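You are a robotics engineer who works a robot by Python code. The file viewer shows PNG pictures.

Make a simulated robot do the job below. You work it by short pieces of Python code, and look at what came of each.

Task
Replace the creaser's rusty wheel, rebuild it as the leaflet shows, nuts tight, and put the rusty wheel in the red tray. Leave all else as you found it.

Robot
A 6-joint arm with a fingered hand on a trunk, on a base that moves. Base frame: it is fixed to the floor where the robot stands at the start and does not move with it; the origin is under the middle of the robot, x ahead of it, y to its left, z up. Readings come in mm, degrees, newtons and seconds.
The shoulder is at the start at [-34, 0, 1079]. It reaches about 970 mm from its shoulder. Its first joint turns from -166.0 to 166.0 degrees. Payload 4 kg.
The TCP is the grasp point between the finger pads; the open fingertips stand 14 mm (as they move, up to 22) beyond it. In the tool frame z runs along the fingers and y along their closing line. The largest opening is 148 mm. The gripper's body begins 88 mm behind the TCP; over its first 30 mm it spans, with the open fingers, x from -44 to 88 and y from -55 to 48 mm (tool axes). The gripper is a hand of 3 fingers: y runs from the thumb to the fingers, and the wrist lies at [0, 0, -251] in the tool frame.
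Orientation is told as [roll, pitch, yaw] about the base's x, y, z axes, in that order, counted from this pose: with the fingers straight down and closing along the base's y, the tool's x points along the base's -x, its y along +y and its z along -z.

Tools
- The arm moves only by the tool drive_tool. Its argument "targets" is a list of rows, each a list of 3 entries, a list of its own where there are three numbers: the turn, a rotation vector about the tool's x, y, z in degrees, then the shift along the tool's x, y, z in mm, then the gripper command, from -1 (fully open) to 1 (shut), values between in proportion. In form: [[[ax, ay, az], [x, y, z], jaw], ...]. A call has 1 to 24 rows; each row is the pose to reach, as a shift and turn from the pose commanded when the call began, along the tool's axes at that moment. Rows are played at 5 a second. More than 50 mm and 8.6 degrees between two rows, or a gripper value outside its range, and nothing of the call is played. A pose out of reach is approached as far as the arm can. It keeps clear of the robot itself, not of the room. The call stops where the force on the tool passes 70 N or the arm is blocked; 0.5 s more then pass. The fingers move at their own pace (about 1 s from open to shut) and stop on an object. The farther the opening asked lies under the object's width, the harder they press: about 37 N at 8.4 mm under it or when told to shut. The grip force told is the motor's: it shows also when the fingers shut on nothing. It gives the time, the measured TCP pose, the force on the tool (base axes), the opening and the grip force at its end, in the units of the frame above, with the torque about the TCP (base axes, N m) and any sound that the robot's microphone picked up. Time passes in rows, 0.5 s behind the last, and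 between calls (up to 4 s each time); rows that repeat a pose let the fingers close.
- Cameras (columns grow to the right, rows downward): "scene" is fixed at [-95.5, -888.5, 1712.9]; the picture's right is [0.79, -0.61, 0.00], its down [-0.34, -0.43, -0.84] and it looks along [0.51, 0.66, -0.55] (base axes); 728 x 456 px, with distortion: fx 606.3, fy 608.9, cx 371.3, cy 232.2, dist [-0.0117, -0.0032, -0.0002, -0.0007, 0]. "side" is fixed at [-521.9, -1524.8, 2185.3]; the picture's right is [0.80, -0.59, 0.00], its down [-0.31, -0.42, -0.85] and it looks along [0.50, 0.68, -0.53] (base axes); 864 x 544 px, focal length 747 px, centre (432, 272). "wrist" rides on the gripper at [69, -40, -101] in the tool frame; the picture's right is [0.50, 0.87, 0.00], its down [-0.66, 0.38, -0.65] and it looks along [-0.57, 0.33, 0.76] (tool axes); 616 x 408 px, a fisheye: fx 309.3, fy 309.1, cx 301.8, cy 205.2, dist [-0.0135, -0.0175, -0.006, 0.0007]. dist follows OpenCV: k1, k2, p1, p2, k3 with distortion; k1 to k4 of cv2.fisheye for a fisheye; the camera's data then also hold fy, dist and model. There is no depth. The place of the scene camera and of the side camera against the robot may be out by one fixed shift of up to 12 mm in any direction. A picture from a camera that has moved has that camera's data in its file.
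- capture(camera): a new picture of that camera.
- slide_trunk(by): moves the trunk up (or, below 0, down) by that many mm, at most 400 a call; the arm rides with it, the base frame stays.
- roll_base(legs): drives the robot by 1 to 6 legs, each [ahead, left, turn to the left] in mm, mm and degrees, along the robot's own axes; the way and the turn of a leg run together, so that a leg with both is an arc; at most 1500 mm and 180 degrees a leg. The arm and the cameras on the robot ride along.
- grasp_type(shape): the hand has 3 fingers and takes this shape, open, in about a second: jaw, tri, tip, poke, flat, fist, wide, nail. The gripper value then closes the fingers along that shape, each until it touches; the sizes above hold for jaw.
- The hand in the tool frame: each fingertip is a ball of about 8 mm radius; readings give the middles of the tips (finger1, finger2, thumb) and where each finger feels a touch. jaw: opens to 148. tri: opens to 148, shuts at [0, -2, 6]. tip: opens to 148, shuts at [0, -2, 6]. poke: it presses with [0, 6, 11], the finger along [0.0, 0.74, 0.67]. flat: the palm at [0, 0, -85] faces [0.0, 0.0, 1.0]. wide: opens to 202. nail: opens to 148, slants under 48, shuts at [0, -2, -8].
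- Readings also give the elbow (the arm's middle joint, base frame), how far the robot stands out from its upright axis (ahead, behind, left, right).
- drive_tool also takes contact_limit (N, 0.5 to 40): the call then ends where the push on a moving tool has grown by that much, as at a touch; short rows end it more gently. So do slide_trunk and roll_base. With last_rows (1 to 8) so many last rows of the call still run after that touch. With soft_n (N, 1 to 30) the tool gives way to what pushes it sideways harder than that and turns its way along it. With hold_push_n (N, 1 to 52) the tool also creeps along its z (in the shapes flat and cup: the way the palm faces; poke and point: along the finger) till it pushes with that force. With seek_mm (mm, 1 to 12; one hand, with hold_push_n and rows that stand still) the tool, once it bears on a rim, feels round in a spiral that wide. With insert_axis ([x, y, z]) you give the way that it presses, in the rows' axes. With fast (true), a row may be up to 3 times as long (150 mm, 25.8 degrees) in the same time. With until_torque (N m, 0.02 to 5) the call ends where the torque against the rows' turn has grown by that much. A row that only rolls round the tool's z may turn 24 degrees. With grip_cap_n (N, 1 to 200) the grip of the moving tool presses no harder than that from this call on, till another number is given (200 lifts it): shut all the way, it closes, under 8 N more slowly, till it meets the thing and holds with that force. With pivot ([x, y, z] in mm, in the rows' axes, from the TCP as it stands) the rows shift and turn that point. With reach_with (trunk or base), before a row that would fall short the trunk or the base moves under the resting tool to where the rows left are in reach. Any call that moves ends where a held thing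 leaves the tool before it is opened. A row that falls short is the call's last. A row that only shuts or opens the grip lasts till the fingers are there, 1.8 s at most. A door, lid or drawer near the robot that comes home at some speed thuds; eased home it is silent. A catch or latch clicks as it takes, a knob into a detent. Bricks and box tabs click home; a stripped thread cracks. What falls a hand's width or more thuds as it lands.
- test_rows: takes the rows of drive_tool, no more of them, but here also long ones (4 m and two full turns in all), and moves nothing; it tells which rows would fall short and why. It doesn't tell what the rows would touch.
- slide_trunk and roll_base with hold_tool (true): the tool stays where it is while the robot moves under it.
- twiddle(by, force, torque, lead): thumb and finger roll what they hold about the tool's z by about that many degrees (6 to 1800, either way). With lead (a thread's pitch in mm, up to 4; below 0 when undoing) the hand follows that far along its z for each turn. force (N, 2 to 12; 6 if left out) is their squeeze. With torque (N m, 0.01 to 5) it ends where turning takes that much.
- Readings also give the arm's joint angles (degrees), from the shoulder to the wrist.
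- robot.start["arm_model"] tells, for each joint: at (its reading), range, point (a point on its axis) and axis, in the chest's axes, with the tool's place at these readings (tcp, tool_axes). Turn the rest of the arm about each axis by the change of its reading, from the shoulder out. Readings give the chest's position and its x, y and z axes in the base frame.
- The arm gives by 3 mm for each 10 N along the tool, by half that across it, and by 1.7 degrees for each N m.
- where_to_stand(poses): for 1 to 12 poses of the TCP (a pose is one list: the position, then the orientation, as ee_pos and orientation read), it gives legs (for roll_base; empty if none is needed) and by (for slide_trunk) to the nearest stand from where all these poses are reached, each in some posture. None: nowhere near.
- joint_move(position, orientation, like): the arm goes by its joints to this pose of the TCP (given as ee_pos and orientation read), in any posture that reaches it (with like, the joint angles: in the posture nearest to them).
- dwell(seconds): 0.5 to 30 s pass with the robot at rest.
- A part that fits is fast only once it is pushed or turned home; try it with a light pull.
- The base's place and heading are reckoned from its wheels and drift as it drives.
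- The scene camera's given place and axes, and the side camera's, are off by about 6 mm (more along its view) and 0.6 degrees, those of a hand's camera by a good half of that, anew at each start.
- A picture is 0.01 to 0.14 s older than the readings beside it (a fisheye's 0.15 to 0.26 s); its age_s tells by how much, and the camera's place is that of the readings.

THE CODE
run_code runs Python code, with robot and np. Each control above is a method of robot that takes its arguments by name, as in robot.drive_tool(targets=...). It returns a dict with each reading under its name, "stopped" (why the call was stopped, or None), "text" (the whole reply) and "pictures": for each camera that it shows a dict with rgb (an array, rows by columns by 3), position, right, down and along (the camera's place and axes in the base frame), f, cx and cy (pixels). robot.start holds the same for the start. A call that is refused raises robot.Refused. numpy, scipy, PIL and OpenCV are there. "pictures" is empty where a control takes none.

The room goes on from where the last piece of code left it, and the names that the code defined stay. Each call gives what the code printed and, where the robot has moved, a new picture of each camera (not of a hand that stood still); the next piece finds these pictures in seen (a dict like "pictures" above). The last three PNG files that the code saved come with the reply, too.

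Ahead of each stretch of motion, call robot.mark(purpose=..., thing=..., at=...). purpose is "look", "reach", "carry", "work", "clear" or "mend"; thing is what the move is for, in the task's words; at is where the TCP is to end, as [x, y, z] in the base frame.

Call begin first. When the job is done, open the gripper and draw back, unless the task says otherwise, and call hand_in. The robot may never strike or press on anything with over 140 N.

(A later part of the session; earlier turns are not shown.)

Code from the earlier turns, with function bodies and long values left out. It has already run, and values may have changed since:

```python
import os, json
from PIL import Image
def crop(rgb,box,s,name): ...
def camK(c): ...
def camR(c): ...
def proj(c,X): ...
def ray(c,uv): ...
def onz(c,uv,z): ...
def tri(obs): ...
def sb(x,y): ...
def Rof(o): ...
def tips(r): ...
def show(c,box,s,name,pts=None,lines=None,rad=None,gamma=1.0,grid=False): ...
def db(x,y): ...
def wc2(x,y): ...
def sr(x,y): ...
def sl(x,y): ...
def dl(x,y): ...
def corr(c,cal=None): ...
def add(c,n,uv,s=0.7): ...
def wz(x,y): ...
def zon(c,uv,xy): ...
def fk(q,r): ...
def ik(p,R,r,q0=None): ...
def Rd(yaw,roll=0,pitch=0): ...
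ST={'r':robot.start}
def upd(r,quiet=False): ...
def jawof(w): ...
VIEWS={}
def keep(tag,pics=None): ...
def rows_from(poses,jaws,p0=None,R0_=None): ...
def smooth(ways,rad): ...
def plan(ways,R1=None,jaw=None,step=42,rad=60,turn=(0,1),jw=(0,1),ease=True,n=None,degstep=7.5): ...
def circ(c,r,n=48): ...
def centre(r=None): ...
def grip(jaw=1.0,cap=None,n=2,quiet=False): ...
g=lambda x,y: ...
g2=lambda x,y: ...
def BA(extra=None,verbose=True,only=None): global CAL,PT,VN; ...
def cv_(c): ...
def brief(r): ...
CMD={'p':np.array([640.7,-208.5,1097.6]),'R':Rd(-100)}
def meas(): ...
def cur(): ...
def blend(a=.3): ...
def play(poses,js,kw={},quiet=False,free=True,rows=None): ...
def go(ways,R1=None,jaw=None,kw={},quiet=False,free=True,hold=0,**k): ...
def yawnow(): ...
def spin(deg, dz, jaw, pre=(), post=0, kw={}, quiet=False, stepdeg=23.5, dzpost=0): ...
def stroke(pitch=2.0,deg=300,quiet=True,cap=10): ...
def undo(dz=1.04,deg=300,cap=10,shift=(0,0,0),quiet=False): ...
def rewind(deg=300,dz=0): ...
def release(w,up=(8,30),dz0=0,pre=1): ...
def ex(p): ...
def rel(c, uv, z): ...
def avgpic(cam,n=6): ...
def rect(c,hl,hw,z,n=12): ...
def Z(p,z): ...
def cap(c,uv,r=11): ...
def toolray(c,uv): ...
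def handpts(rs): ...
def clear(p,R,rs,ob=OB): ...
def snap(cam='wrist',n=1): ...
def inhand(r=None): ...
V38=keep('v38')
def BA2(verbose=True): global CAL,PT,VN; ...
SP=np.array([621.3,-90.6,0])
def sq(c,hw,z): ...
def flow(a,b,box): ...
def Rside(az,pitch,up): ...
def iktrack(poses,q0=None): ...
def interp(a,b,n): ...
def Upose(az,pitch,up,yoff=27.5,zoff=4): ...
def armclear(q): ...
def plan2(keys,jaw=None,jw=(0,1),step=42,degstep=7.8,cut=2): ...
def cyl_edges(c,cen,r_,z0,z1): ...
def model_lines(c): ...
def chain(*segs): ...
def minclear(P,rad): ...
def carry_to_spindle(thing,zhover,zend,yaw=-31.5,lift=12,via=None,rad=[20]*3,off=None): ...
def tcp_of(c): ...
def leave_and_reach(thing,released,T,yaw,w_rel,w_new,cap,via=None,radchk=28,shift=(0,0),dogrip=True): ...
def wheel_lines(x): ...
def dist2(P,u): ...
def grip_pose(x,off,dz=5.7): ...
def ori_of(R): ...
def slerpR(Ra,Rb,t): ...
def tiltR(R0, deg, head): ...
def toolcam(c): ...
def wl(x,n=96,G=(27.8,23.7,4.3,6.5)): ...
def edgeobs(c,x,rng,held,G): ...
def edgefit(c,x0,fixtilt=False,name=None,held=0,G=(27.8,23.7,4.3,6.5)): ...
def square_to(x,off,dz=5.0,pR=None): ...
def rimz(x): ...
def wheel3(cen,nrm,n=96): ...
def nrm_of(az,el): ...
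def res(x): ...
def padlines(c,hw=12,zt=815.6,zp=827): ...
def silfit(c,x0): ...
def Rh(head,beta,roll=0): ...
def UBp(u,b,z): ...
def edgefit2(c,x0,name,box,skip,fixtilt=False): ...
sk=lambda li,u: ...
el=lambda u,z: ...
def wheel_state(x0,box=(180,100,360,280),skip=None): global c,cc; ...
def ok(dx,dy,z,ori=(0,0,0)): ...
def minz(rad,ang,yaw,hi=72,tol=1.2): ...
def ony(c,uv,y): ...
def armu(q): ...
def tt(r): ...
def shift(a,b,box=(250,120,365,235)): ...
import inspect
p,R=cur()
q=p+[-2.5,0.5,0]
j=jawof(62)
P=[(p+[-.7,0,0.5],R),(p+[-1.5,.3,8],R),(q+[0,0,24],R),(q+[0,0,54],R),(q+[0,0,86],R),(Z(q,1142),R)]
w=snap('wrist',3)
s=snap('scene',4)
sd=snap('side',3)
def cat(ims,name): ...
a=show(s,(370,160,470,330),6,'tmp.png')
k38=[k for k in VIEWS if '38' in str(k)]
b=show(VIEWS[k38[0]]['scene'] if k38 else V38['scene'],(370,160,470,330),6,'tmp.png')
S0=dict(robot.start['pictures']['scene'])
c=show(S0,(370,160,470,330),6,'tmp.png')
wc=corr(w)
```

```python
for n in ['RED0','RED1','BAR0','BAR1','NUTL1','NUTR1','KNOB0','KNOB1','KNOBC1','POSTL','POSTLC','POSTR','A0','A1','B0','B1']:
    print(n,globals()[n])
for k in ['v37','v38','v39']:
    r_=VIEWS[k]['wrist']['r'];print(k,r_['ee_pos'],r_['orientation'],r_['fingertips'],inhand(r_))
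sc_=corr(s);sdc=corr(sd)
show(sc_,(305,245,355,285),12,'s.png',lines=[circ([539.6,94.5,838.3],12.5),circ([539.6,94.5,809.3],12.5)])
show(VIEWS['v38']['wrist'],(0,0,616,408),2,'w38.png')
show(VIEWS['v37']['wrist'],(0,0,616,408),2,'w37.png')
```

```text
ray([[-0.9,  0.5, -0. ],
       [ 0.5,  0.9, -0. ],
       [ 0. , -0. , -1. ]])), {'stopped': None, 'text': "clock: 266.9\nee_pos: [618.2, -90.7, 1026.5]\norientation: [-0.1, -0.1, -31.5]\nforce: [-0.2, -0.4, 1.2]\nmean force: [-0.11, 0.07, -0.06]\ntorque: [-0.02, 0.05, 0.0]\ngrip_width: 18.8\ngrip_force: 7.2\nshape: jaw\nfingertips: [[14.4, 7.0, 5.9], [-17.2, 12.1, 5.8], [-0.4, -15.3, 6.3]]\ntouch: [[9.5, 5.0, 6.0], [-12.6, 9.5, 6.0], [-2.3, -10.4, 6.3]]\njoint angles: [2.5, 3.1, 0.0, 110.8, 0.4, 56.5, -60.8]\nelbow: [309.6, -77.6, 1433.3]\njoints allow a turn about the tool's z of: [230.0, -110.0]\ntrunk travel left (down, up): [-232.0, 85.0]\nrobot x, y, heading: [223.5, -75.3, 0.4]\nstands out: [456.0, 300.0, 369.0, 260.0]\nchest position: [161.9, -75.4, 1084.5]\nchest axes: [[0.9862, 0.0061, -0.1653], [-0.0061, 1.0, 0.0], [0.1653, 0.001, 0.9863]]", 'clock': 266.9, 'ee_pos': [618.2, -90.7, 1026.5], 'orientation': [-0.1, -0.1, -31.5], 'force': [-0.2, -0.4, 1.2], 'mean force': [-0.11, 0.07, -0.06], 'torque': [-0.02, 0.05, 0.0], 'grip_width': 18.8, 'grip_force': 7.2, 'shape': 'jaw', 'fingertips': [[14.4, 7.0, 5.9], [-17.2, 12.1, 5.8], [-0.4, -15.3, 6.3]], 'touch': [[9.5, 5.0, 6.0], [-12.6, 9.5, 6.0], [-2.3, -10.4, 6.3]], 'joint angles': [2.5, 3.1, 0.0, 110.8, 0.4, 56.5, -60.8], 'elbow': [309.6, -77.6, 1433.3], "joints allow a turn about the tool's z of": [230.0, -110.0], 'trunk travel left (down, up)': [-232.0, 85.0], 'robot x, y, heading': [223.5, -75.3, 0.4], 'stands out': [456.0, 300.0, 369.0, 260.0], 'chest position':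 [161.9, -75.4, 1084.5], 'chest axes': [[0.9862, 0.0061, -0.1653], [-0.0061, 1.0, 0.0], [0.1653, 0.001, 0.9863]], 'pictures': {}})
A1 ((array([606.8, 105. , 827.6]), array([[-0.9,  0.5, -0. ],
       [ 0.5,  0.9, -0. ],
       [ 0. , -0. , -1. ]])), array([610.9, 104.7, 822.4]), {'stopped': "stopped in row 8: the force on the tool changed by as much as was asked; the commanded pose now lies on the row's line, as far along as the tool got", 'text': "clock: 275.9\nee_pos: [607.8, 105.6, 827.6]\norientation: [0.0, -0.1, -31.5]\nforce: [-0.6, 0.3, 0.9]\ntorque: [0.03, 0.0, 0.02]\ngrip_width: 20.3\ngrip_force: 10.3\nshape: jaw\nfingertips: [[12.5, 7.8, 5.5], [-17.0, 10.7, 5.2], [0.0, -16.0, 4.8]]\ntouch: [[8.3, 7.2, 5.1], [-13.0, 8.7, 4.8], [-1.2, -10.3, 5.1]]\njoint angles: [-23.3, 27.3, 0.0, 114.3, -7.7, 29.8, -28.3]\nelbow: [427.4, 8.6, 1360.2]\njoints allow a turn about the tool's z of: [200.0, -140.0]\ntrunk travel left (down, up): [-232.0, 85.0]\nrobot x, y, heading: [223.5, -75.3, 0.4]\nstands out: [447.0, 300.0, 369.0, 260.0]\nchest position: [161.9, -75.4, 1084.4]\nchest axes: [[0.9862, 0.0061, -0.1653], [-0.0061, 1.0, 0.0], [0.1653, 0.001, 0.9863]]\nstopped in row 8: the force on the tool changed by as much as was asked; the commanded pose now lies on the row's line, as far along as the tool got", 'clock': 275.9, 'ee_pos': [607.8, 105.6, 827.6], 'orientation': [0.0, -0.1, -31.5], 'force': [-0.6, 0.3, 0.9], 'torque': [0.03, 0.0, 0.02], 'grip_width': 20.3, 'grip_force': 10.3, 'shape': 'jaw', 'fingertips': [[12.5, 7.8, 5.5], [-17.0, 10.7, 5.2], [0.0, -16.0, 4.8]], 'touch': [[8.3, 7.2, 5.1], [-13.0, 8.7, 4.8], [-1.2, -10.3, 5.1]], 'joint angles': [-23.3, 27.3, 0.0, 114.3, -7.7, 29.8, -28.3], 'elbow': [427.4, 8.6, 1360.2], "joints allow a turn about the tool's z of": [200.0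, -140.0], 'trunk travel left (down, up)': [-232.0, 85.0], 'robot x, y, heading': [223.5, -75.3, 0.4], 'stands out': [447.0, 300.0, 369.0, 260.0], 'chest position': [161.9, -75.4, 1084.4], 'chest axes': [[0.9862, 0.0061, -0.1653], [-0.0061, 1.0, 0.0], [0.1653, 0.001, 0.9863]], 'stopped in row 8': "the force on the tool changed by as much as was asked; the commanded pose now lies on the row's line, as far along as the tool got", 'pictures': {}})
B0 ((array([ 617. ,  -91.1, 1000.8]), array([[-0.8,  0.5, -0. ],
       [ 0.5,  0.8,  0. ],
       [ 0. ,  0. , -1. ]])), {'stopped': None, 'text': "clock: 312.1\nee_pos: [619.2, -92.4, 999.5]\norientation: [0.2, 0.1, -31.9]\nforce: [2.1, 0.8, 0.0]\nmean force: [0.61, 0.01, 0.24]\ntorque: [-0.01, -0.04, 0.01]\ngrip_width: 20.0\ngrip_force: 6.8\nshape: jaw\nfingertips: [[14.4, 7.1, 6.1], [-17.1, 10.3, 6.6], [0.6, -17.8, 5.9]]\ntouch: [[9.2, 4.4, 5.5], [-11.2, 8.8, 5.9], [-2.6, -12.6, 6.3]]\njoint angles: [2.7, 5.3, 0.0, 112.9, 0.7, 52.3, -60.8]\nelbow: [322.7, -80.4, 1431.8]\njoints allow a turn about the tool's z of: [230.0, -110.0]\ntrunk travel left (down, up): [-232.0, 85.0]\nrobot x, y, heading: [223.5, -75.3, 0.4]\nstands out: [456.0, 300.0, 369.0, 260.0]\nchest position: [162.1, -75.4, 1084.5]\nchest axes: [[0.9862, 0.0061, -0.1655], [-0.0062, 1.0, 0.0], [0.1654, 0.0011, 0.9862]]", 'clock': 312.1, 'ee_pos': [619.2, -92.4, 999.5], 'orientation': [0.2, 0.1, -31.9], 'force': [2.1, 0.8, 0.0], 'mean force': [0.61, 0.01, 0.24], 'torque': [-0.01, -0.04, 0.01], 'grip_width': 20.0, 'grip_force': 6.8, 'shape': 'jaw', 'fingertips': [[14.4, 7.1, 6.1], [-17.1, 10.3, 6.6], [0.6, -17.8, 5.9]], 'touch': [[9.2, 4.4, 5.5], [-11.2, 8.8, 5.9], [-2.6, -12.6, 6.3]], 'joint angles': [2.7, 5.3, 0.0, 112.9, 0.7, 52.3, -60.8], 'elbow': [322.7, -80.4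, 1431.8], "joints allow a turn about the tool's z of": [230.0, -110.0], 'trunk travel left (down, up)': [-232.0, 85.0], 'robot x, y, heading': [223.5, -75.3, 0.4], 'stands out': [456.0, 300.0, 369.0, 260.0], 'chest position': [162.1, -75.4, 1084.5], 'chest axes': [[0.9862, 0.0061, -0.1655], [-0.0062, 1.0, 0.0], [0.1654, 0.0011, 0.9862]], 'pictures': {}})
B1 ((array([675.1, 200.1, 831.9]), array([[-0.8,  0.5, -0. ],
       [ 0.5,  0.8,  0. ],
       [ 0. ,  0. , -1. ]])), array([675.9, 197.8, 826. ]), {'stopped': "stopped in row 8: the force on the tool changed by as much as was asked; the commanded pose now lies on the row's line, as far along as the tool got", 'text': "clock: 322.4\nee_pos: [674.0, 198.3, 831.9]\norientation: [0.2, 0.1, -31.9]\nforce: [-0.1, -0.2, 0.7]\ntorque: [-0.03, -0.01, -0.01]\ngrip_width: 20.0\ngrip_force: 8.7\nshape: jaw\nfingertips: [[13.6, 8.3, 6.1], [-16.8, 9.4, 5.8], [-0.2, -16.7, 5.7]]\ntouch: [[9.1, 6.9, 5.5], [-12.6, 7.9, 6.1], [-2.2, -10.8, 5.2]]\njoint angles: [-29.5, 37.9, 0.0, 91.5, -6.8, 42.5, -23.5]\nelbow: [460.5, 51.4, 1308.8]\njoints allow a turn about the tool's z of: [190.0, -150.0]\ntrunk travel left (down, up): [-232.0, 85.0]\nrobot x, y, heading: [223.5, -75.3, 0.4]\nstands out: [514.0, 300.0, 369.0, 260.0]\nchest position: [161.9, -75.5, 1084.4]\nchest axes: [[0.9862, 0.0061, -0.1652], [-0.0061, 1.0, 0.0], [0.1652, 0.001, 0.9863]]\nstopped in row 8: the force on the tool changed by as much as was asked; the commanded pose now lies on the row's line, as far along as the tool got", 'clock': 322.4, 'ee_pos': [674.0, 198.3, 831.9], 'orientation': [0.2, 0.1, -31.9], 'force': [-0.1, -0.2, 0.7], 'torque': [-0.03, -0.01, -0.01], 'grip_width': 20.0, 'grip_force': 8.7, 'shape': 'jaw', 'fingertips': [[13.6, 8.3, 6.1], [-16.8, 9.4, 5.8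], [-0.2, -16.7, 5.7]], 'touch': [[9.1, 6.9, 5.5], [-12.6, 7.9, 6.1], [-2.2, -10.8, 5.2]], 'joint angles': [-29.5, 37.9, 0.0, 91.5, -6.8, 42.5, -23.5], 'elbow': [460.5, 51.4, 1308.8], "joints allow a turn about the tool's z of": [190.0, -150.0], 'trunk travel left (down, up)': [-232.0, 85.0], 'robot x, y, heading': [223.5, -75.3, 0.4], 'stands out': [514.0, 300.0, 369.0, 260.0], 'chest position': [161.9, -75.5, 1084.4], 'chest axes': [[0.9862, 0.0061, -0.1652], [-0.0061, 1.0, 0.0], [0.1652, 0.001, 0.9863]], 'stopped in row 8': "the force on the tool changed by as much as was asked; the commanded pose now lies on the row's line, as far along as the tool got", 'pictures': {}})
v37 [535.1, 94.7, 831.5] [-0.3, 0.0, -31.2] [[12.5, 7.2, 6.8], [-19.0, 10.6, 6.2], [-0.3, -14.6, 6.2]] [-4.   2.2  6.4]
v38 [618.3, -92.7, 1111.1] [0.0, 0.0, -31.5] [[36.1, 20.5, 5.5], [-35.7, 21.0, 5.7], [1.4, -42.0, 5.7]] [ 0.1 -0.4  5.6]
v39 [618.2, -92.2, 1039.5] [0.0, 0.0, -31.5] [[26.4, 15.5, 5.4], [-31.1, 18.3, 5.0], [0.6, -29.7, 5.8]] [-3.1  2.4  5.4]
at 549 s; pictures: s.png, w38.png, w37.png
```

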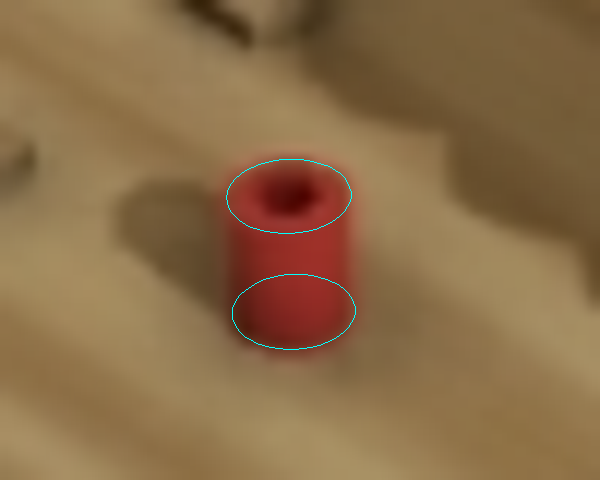

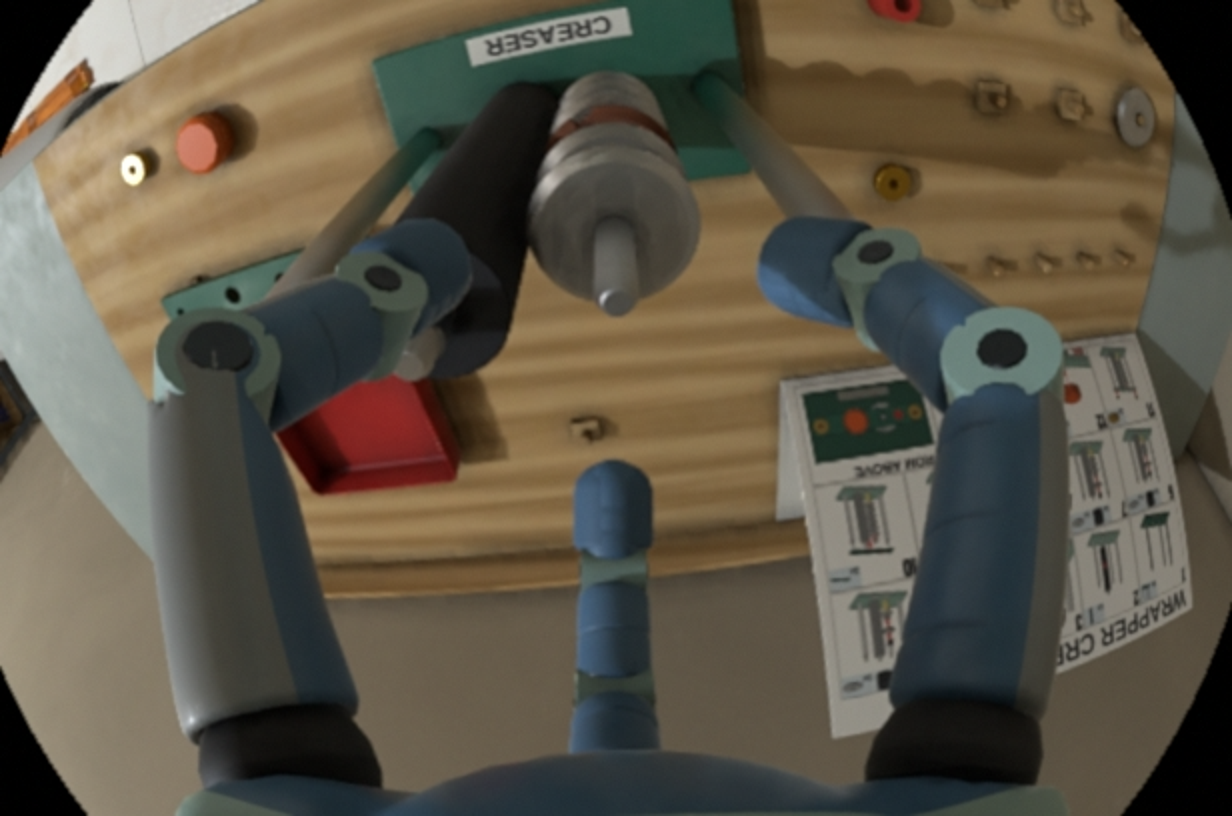

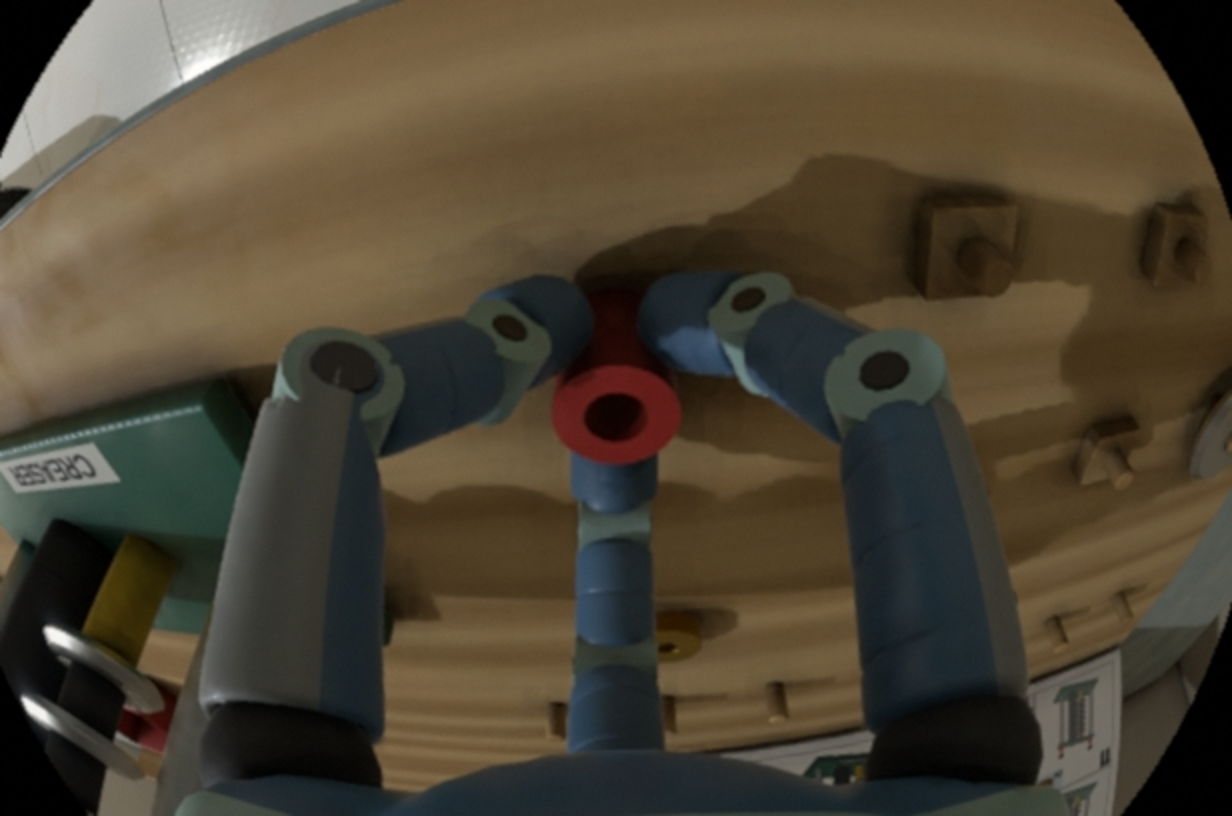

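```python
OFF=np.array([-2,0.7,0])
T=np.array([536.6,94.6,831.5])+OFF
robot.mark(purpose="reach",thing="red spacer",at=T.tolist())
r=robot.grasp_type(shape='jaw');ST['jaw']=-1.0;upd(r)
p,R=cur()
P,J=chain(([[580,45,1138],Z(T,905),T+[0,0,16]],Rd(-33),jawof(42),dict(step=44,rad=70,jw=(0,.4))),([T],None,None,dict(step=8,ease=False)))
P+=[P[-1]]*2;J+=[J[-1]]*2
mc=minclear(P,[45]*3);print(len(P),{k:(v[0],v[1].tolist()) for k,v in mc.items()})
assert min(v[0] for v in mc.values())>8
t_=robot.test_rows(targets=rows_from(P,J));print(t_['text'][:300])
r=play(P,J)
w=snap('wrist',2);wc=corr(w)
show(wc,(200,90,420,290),5,'w.png',lines=[circ(np.array([539.6,94.5,838.3])+OFF,12.5),circ(np.array([539.6,94.5,809.3])+OFF,12.5)],grid=True)
```

```text
t 550.4 pos [619.1, -89.9, 1142.9] ori [-0.2, -0.2, -32.2] F [0.7, 0.1, -0.5] T [0.02, 0.04, -0.04] w 140.3 gf 0.1 stop None {}
   tips [[69.9, 39.9, 6.4], [-69.8, 40.6, 5.5], [0.7, -81.1, 6.5]] touch None
16 {'roller': (60.6, [617.0, -85.0, 1142.0]), 'shaft': (46.4, [617.0, -85.0, 1142.0]), 'postL': (56.0, [588.0, 14.0, 1130.0]), 'studL': (36.6, [614.0, -73.0, 1142.0]), 'postR': (101.6, [617.0, -85.0, 1142.0]), 'studR': (93.8, [617.0, -85.0, 1142.0]), 'spindle': (53.0, [609.0, -58.0, 1141.0]), 'low': (128.6, [552.0, 76.0, 994.0])}
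every row is in reach
fingertips at the last pose, as now bent (base frame): [[497.0, 169.0, 826.0], [617.0, 92.0, 826.0], [490.0, 27.0, 826.0]]
t 553.8 pos [534.4, 95.9, 831.0] ori [0.1, 0.2, -32.7] F [-0.1, -0.14, -0.53] T [0.03, 0.05, -0.01] w 41.0 gf 0.0 stop None {}
   tips [[25.1, 12.9, 5.3], [-24.7, 13.8, 6.3], [0.2, -28.7, 5.8]] touch None
at 554 s; pictures: scene, wrist, side, w.png
```

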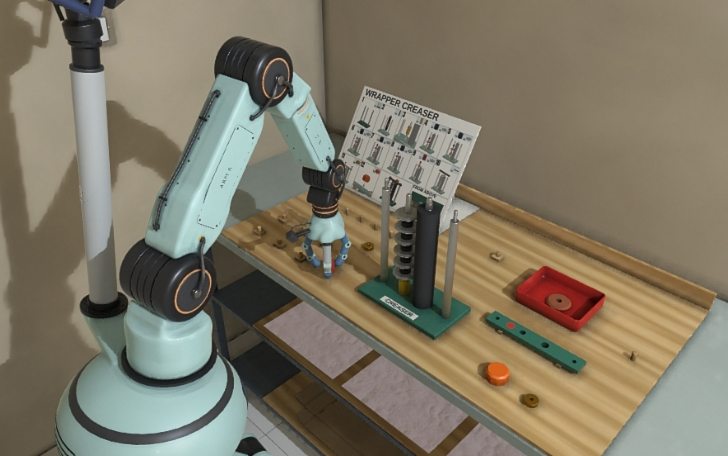

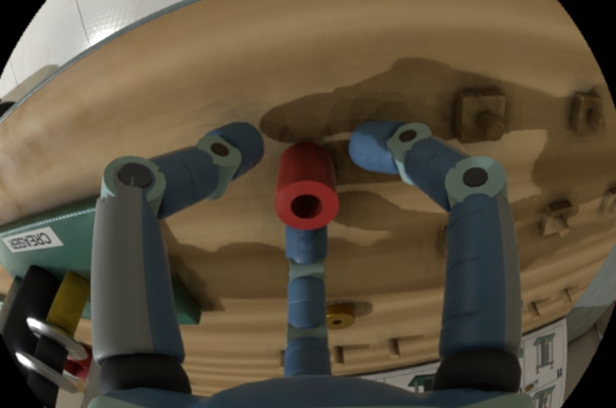

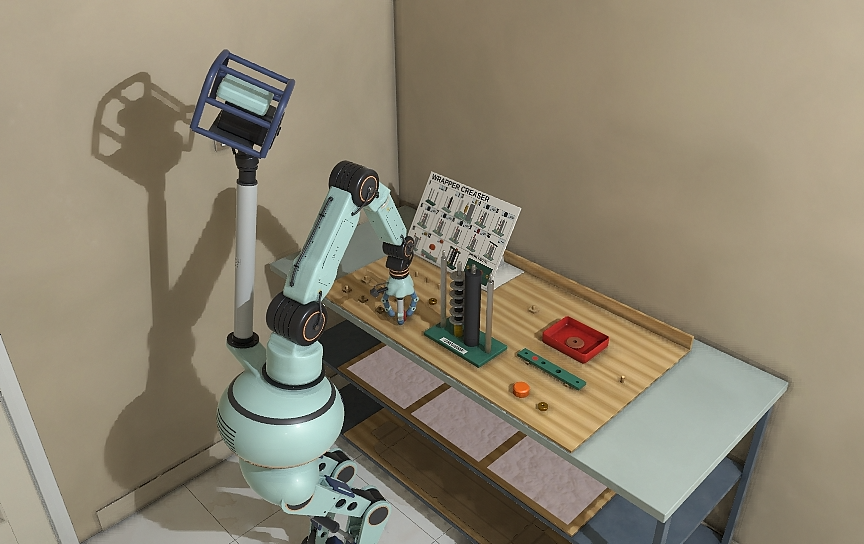

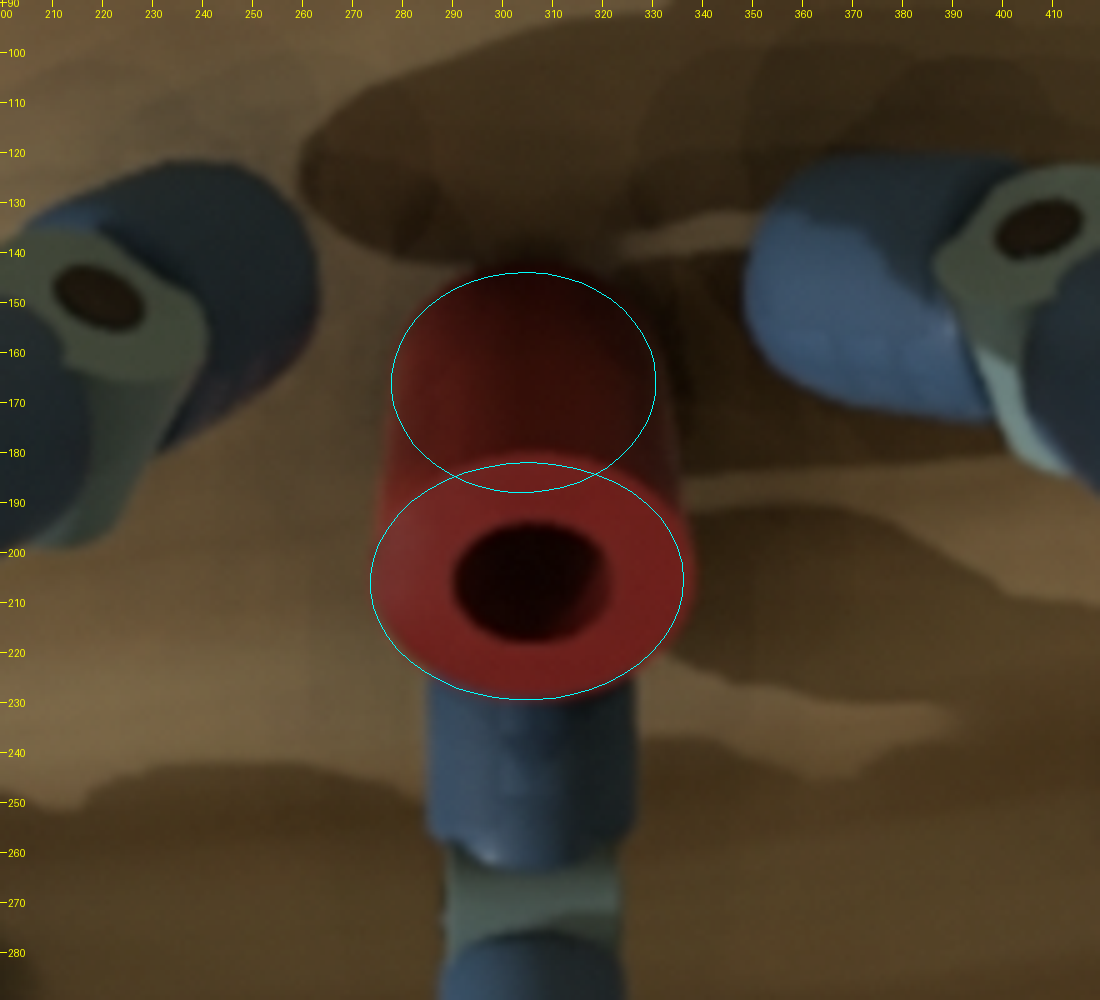

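```python
r=grip(1.0,10,n=3);ih=inhand();print(ih)
assert 18<r['grip_width']<28
R1=Rd(-31.5);o=R1@np.r_[ih[:2],0]
r=carry_to_spindle("red spacer",1113,1061.8,yaw=-31.5,off=(o-OFF)[:2],via=[565,60,1150])
print(inhand())
w=snap('wrist',2);wc=corr(w);keep('R1')
SPn=SP+OFF
ih=inhand();pc,Rc_=tcp_of(w);cen=pc+Rc_@np.r_[ih[:2],0]
print(pc,cen)
show(wc,(200,90,420,290),5,'w.png',lines=[circ(Z(SPn,1034.8),27),circ(Z(SPn,1081.6),3.75),circ(Z(SPn,pc[2]+1.2+6.8),12.5),circ(Z(SPn,pc[2]+1.2+6.8),6.5),circ(Z(SPn,pc[2]+1.2-22.2),12.5)],grid=True)
show(wc,(200,40,420,240),5,'w2.png',gamma=.7)
```

```text
t 555.5 pos [534.5, 95.9, 831.1] ori [0.2, 0.2, -32.7] F [-0.2, -0.07, 0.2] T [0.02, 0.0, 0.03] w 20.5 gf 9.7 stop None {}
   tips [[15.0, 7.8, 5.2], [-16.1, 8.5, 6.1], [0.0, -18.0, 5.3]] touch [[9.6, 7.2, 5.7], [-10.9, 6.1, 6.3], [-1.3, -12.7, 5.8]]
   centre (array([535. ,  95.3, 825.6]), np.float64(17.70579946567955))
[-0.7 -0.3  5.5]
17 [ 618.8  -89.2 1113. ] {'roller': 33.5, 'shaft': 29.3, 'postL': 40.6, 'studL': 31.4, 'postR': 95.9, 'studR': 92.2, 'spindle': 19.2, 'low': 140.1}
t 559.0 pos [620.2, -88.5, 1115.1] ori [0.1, 0.0, -31.8] F [0.49, -0.2, -0.78] T [-0.02, 0.02, -0.03] w 20.4 gf 10.1 stop None {}
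   tips [[14.6, 9.0, 6.1], [-15.9, 8.1, 6.4], [0.0, -18.0, 5.3]] touch [[9.4, 7.0, 5.6], [-11.9, 6.2, 5.8], [-2.3, -13.3, 4.9]]
[-0.4 -0.3  5.9]
[ 619.6  -89.7 1113.7] [ 619.7  -90.2 1113.7]
at 559 s; pictures: scene, wrist, side, w.png, w2.png
```

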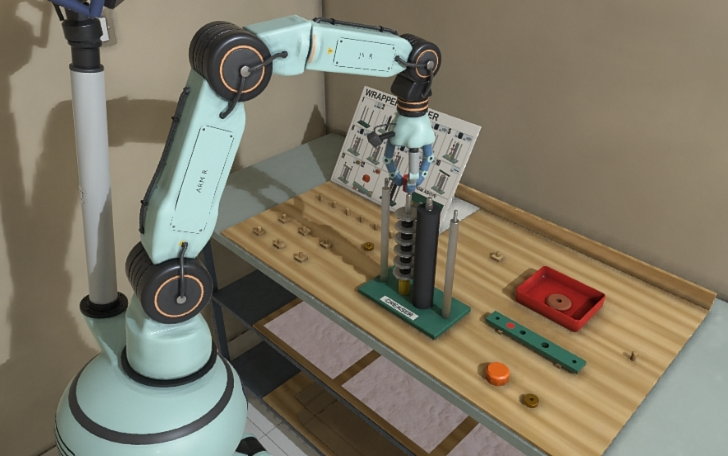

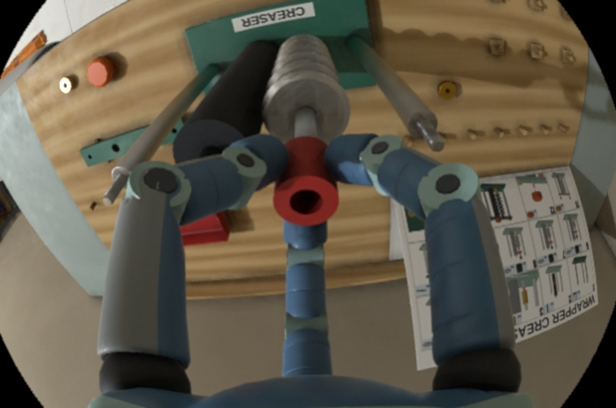

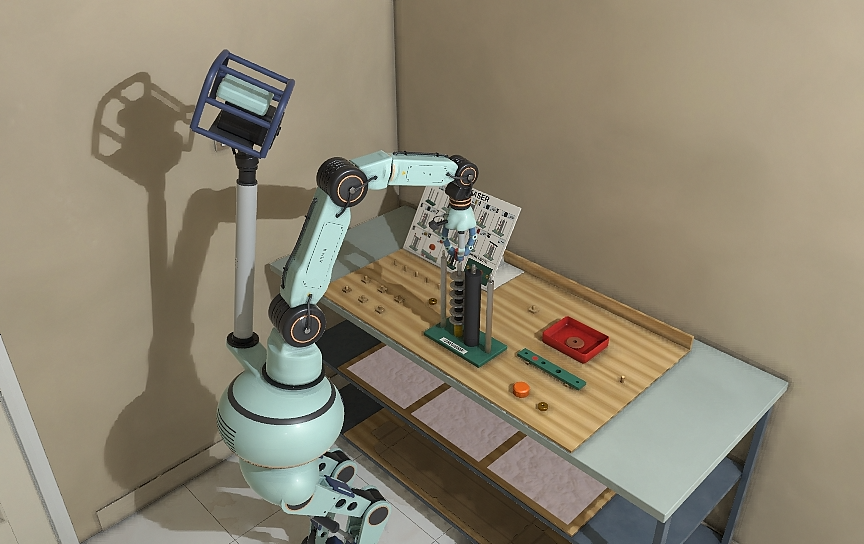

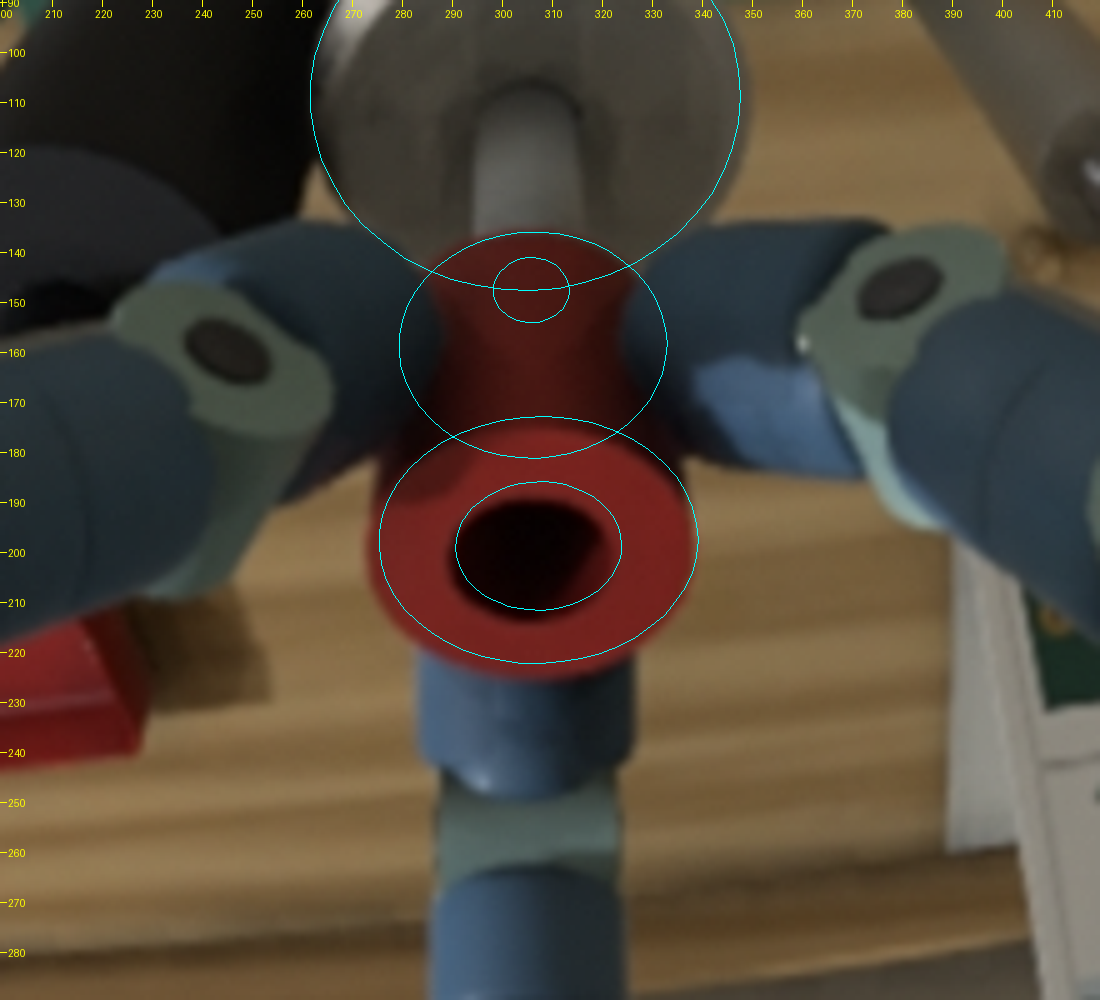

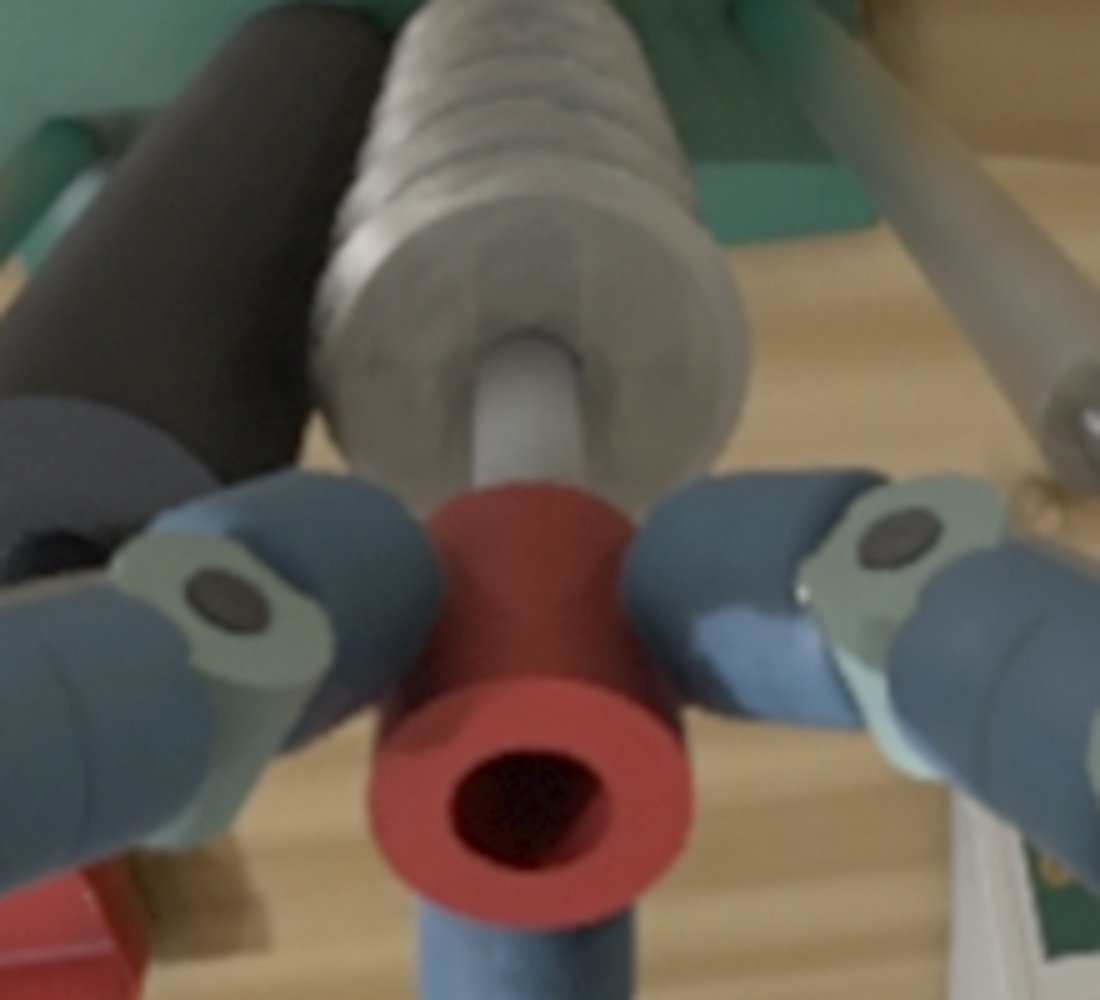

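```python
p,R=cur();print(p)
q=p+[-0.3,0.2,0]
P=[(Z(q,z),R) for z in (1107,1101,1096,1091,1086,1081,1076,1071,1066,1062,1060)]
r=play(P,[1.0]*len(P),kw=dict(contact_limit=5),free=False)
print(CMD['p'])
```

```text
[ 619.2  -89.  1113.6]
t 561.8 pos [618.9, -90.3, 1060.4] ori [0.0, -0.2, -31.8] F [2.6, -1.8, 3.6] T [-0.03, -0.02, 0.01] w 20.4 gf 9.9 stop None {}
   tips [[14.6, 9.0, 6.1], [-16.5, 8.7, 6.0], [0.0, -18.0, 5.3]] touch [[9.5, 6.9, 6.3], [-11.8, 7.0, 6.2], [-2.3, -11.9, 5.3]]
[ 618.9  -88.8 1060. ]
at 562 s; pictures: scene, wrist, side
```

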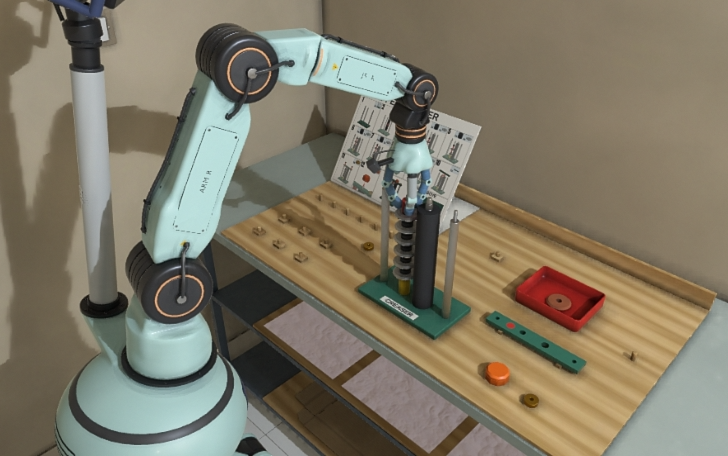

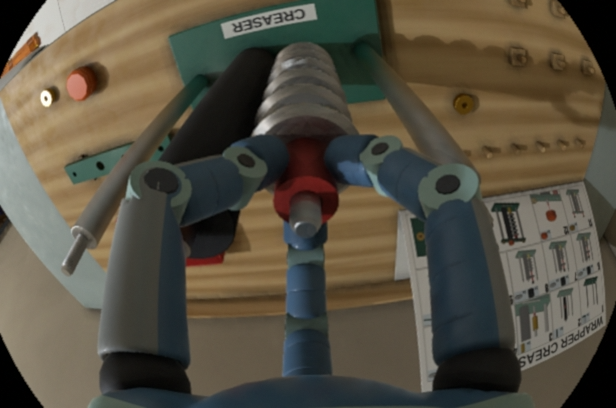

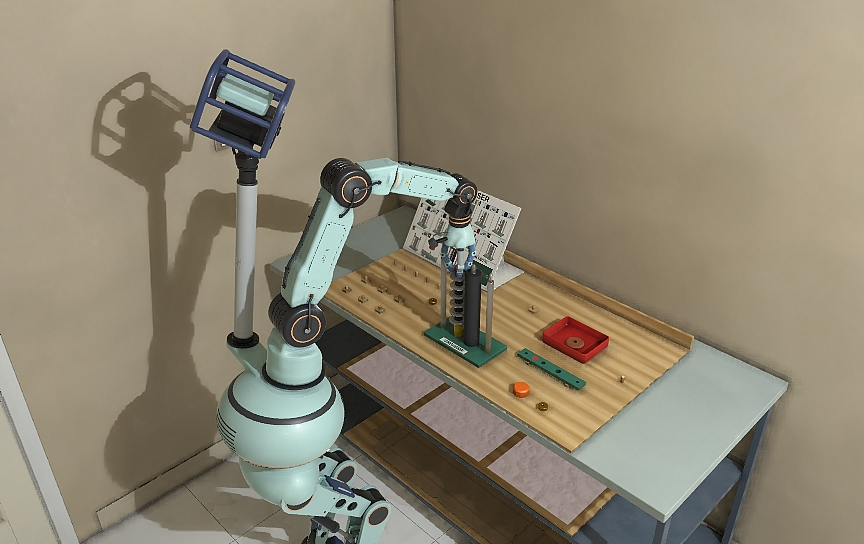

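```python
print(robot.where_to_stand(poses=[[751.5,-366.8,827.8,0,0,-81.07],[639.5,-112.2,1120,0,0,-81.07],[611,-474,812,0,0,-30],[674,115,812,0,0,-20]]))
for n in ['BAR0','BAR1']:
    v=globals()[n];print(n,[ (x if not isinstance(x,dict) else (x['ee_pos'],x['orientation'],x['fingertips'],x.get('touch'),x['grip_width'],x['grip_force'])) for x in (v if isinstance(v,tuple) else [v])])
for k in ['v28','v29','v30','v31','v32','v33','v34','v35']:
    r_=VIEWS[k]['wrist']['r'];print(k,r_['clock'],r_['ee_pos'],r_['orientation'],r_['fingertips'],r_.get('touch'))
ims=[show(VIEWS[k]['wrist'],(100,0,520,340),2,'tmp.png') for k in ['v30','v31']];cat(ims,'a.png')
ims=[show(VIEWS[k]['wrist'],(100,0,520,340),2,'tmp.png') for k in ['v32','v33']];cat(ims,'b.png')
ims=[show(VIEWS[k]['wrist'],(100,0,520,340),2,'tmp.png') for k in ['v34','v35']];cat(ims,'c.png')
os.remove('tmp.png')
```

```text
{'stopped': None, 'text': 'legs: [[75.0, -150.0, 0.0]]\nby: 0.0', 'legs': [[75.0, -150.0, 0.0]], 'by': 0.0, 'pictures': {}}
BAR0 [(array([ 641.5, -112.9, 1082.8]), array([[-0.2,  1. ,  0. ],
       [ 1. ,  0.2,  0. ],
       [ 0. ,  0. , -1. ]])), ([642.7, -111.2, 1082.3], [0.0, -0.1, -81.1], [[4.0, 6.3, 5.0], [-7.0, 6.1, 3.1], [0.0, -40.4, 5.6]], [[1.2, 2.3, 3.7], [-3.9, 3.1, 3.9], [-0.5, -36.1, 4.8]], 35.9, 22.1)]
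BAR1 [(array([ 753.3, -367.8,  827.8]), array([[-0.2,  1. ,  0. ],
       [ 1. ,  0.2,  0. ],
       [ 0. ,  0. , -1. ]])), ([753.7, -366.8, 827.8], [0.0, 0.0, -81.2], [[3.4, 5.1, 4.5], [-6.1, 5.2, 2.1], [-0.1, -40.8, 4.8]], [None, None, [0.0, -36.8, 5.2]], 35.2, 22.2)]
v28 198.4 [633.1, -90.8, 1093.9] [-0.2, 0.4, -80.8] [[-1.3, 10.9, 4.2], [-14.5, 11.7, 3.0], [-0.7, -32.8, 5.5]] [[-1.3, 7.1, 5.1], [-13.8, 6.6, 4.6], [0.5, -29.1, 6.4]]
v29 202.6 [633.9, -90.9, 1083.5] [-0.1, 0.2, -80.1] [[42.0, 25.0, 6.9], [-41.0, 23.8, 5.6], [0.5, -48.4, 6.0]] None
v30 204.7 [637.5, -113.7, 1082.2] [-0.1, 0.0, -82.2] [[45.0, 25.9, 5.7], [-45.6, 26.4, 6.1], [-0.3, -58.8, 6.4]] None
v31 209.5 [642.7, -111.2, 1082.3] [0.0, -0.1, -81.1] [[4.0, 6.3, 5.0], [-7.0, 6.1, 3.1], [0.0, -40.4, 5.6]] [[1.2, 2.3, 3.7], [-3.9, 3.1, 3.9], [-0.5, -36.1, 4.8]]
v32 210.9 [642.2, -111.9, 1095.9] [0.0, -0.1, -81.2] [[3.4, 5.1, 4.5], [-6.0, 3.7, 3.0], [0.5, -40.6, 5.9]] [[1.9, 2.1, 5.3], None, [0.2, -35.9, 5.2]]
v33 212.8 [641.3, -112.1, 1123.4] [0.1, 0.0, -81.2] [[3.4, 5.1, 4.5], [-5.8, 4.8, 3.3], [0.5, -40.6, 5.9]] [None, None, [0.0, -35.8, 4.9]]
v34 218.9 [753.7, -366.8, 827.8] [0.0, 0.0, -81.2] [[3.4, 5.1, 4.5], [-6.1, 5.2, 2.1], [-0.1, -40.8, 4.8]] [None, None, [0.0, -36.8, 5.2]]
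v35 224.4 [619.0, -92.0, 1121.5] [-0.1, -0.2, -30.8] [[23.6, 14.4, 5.8], [-23.6, 14.0, 5.9], [0.4, -27.7, 6.6]] None
at 562 s; pictures: scene, wrist, side, a.png, b.png, c.png
```

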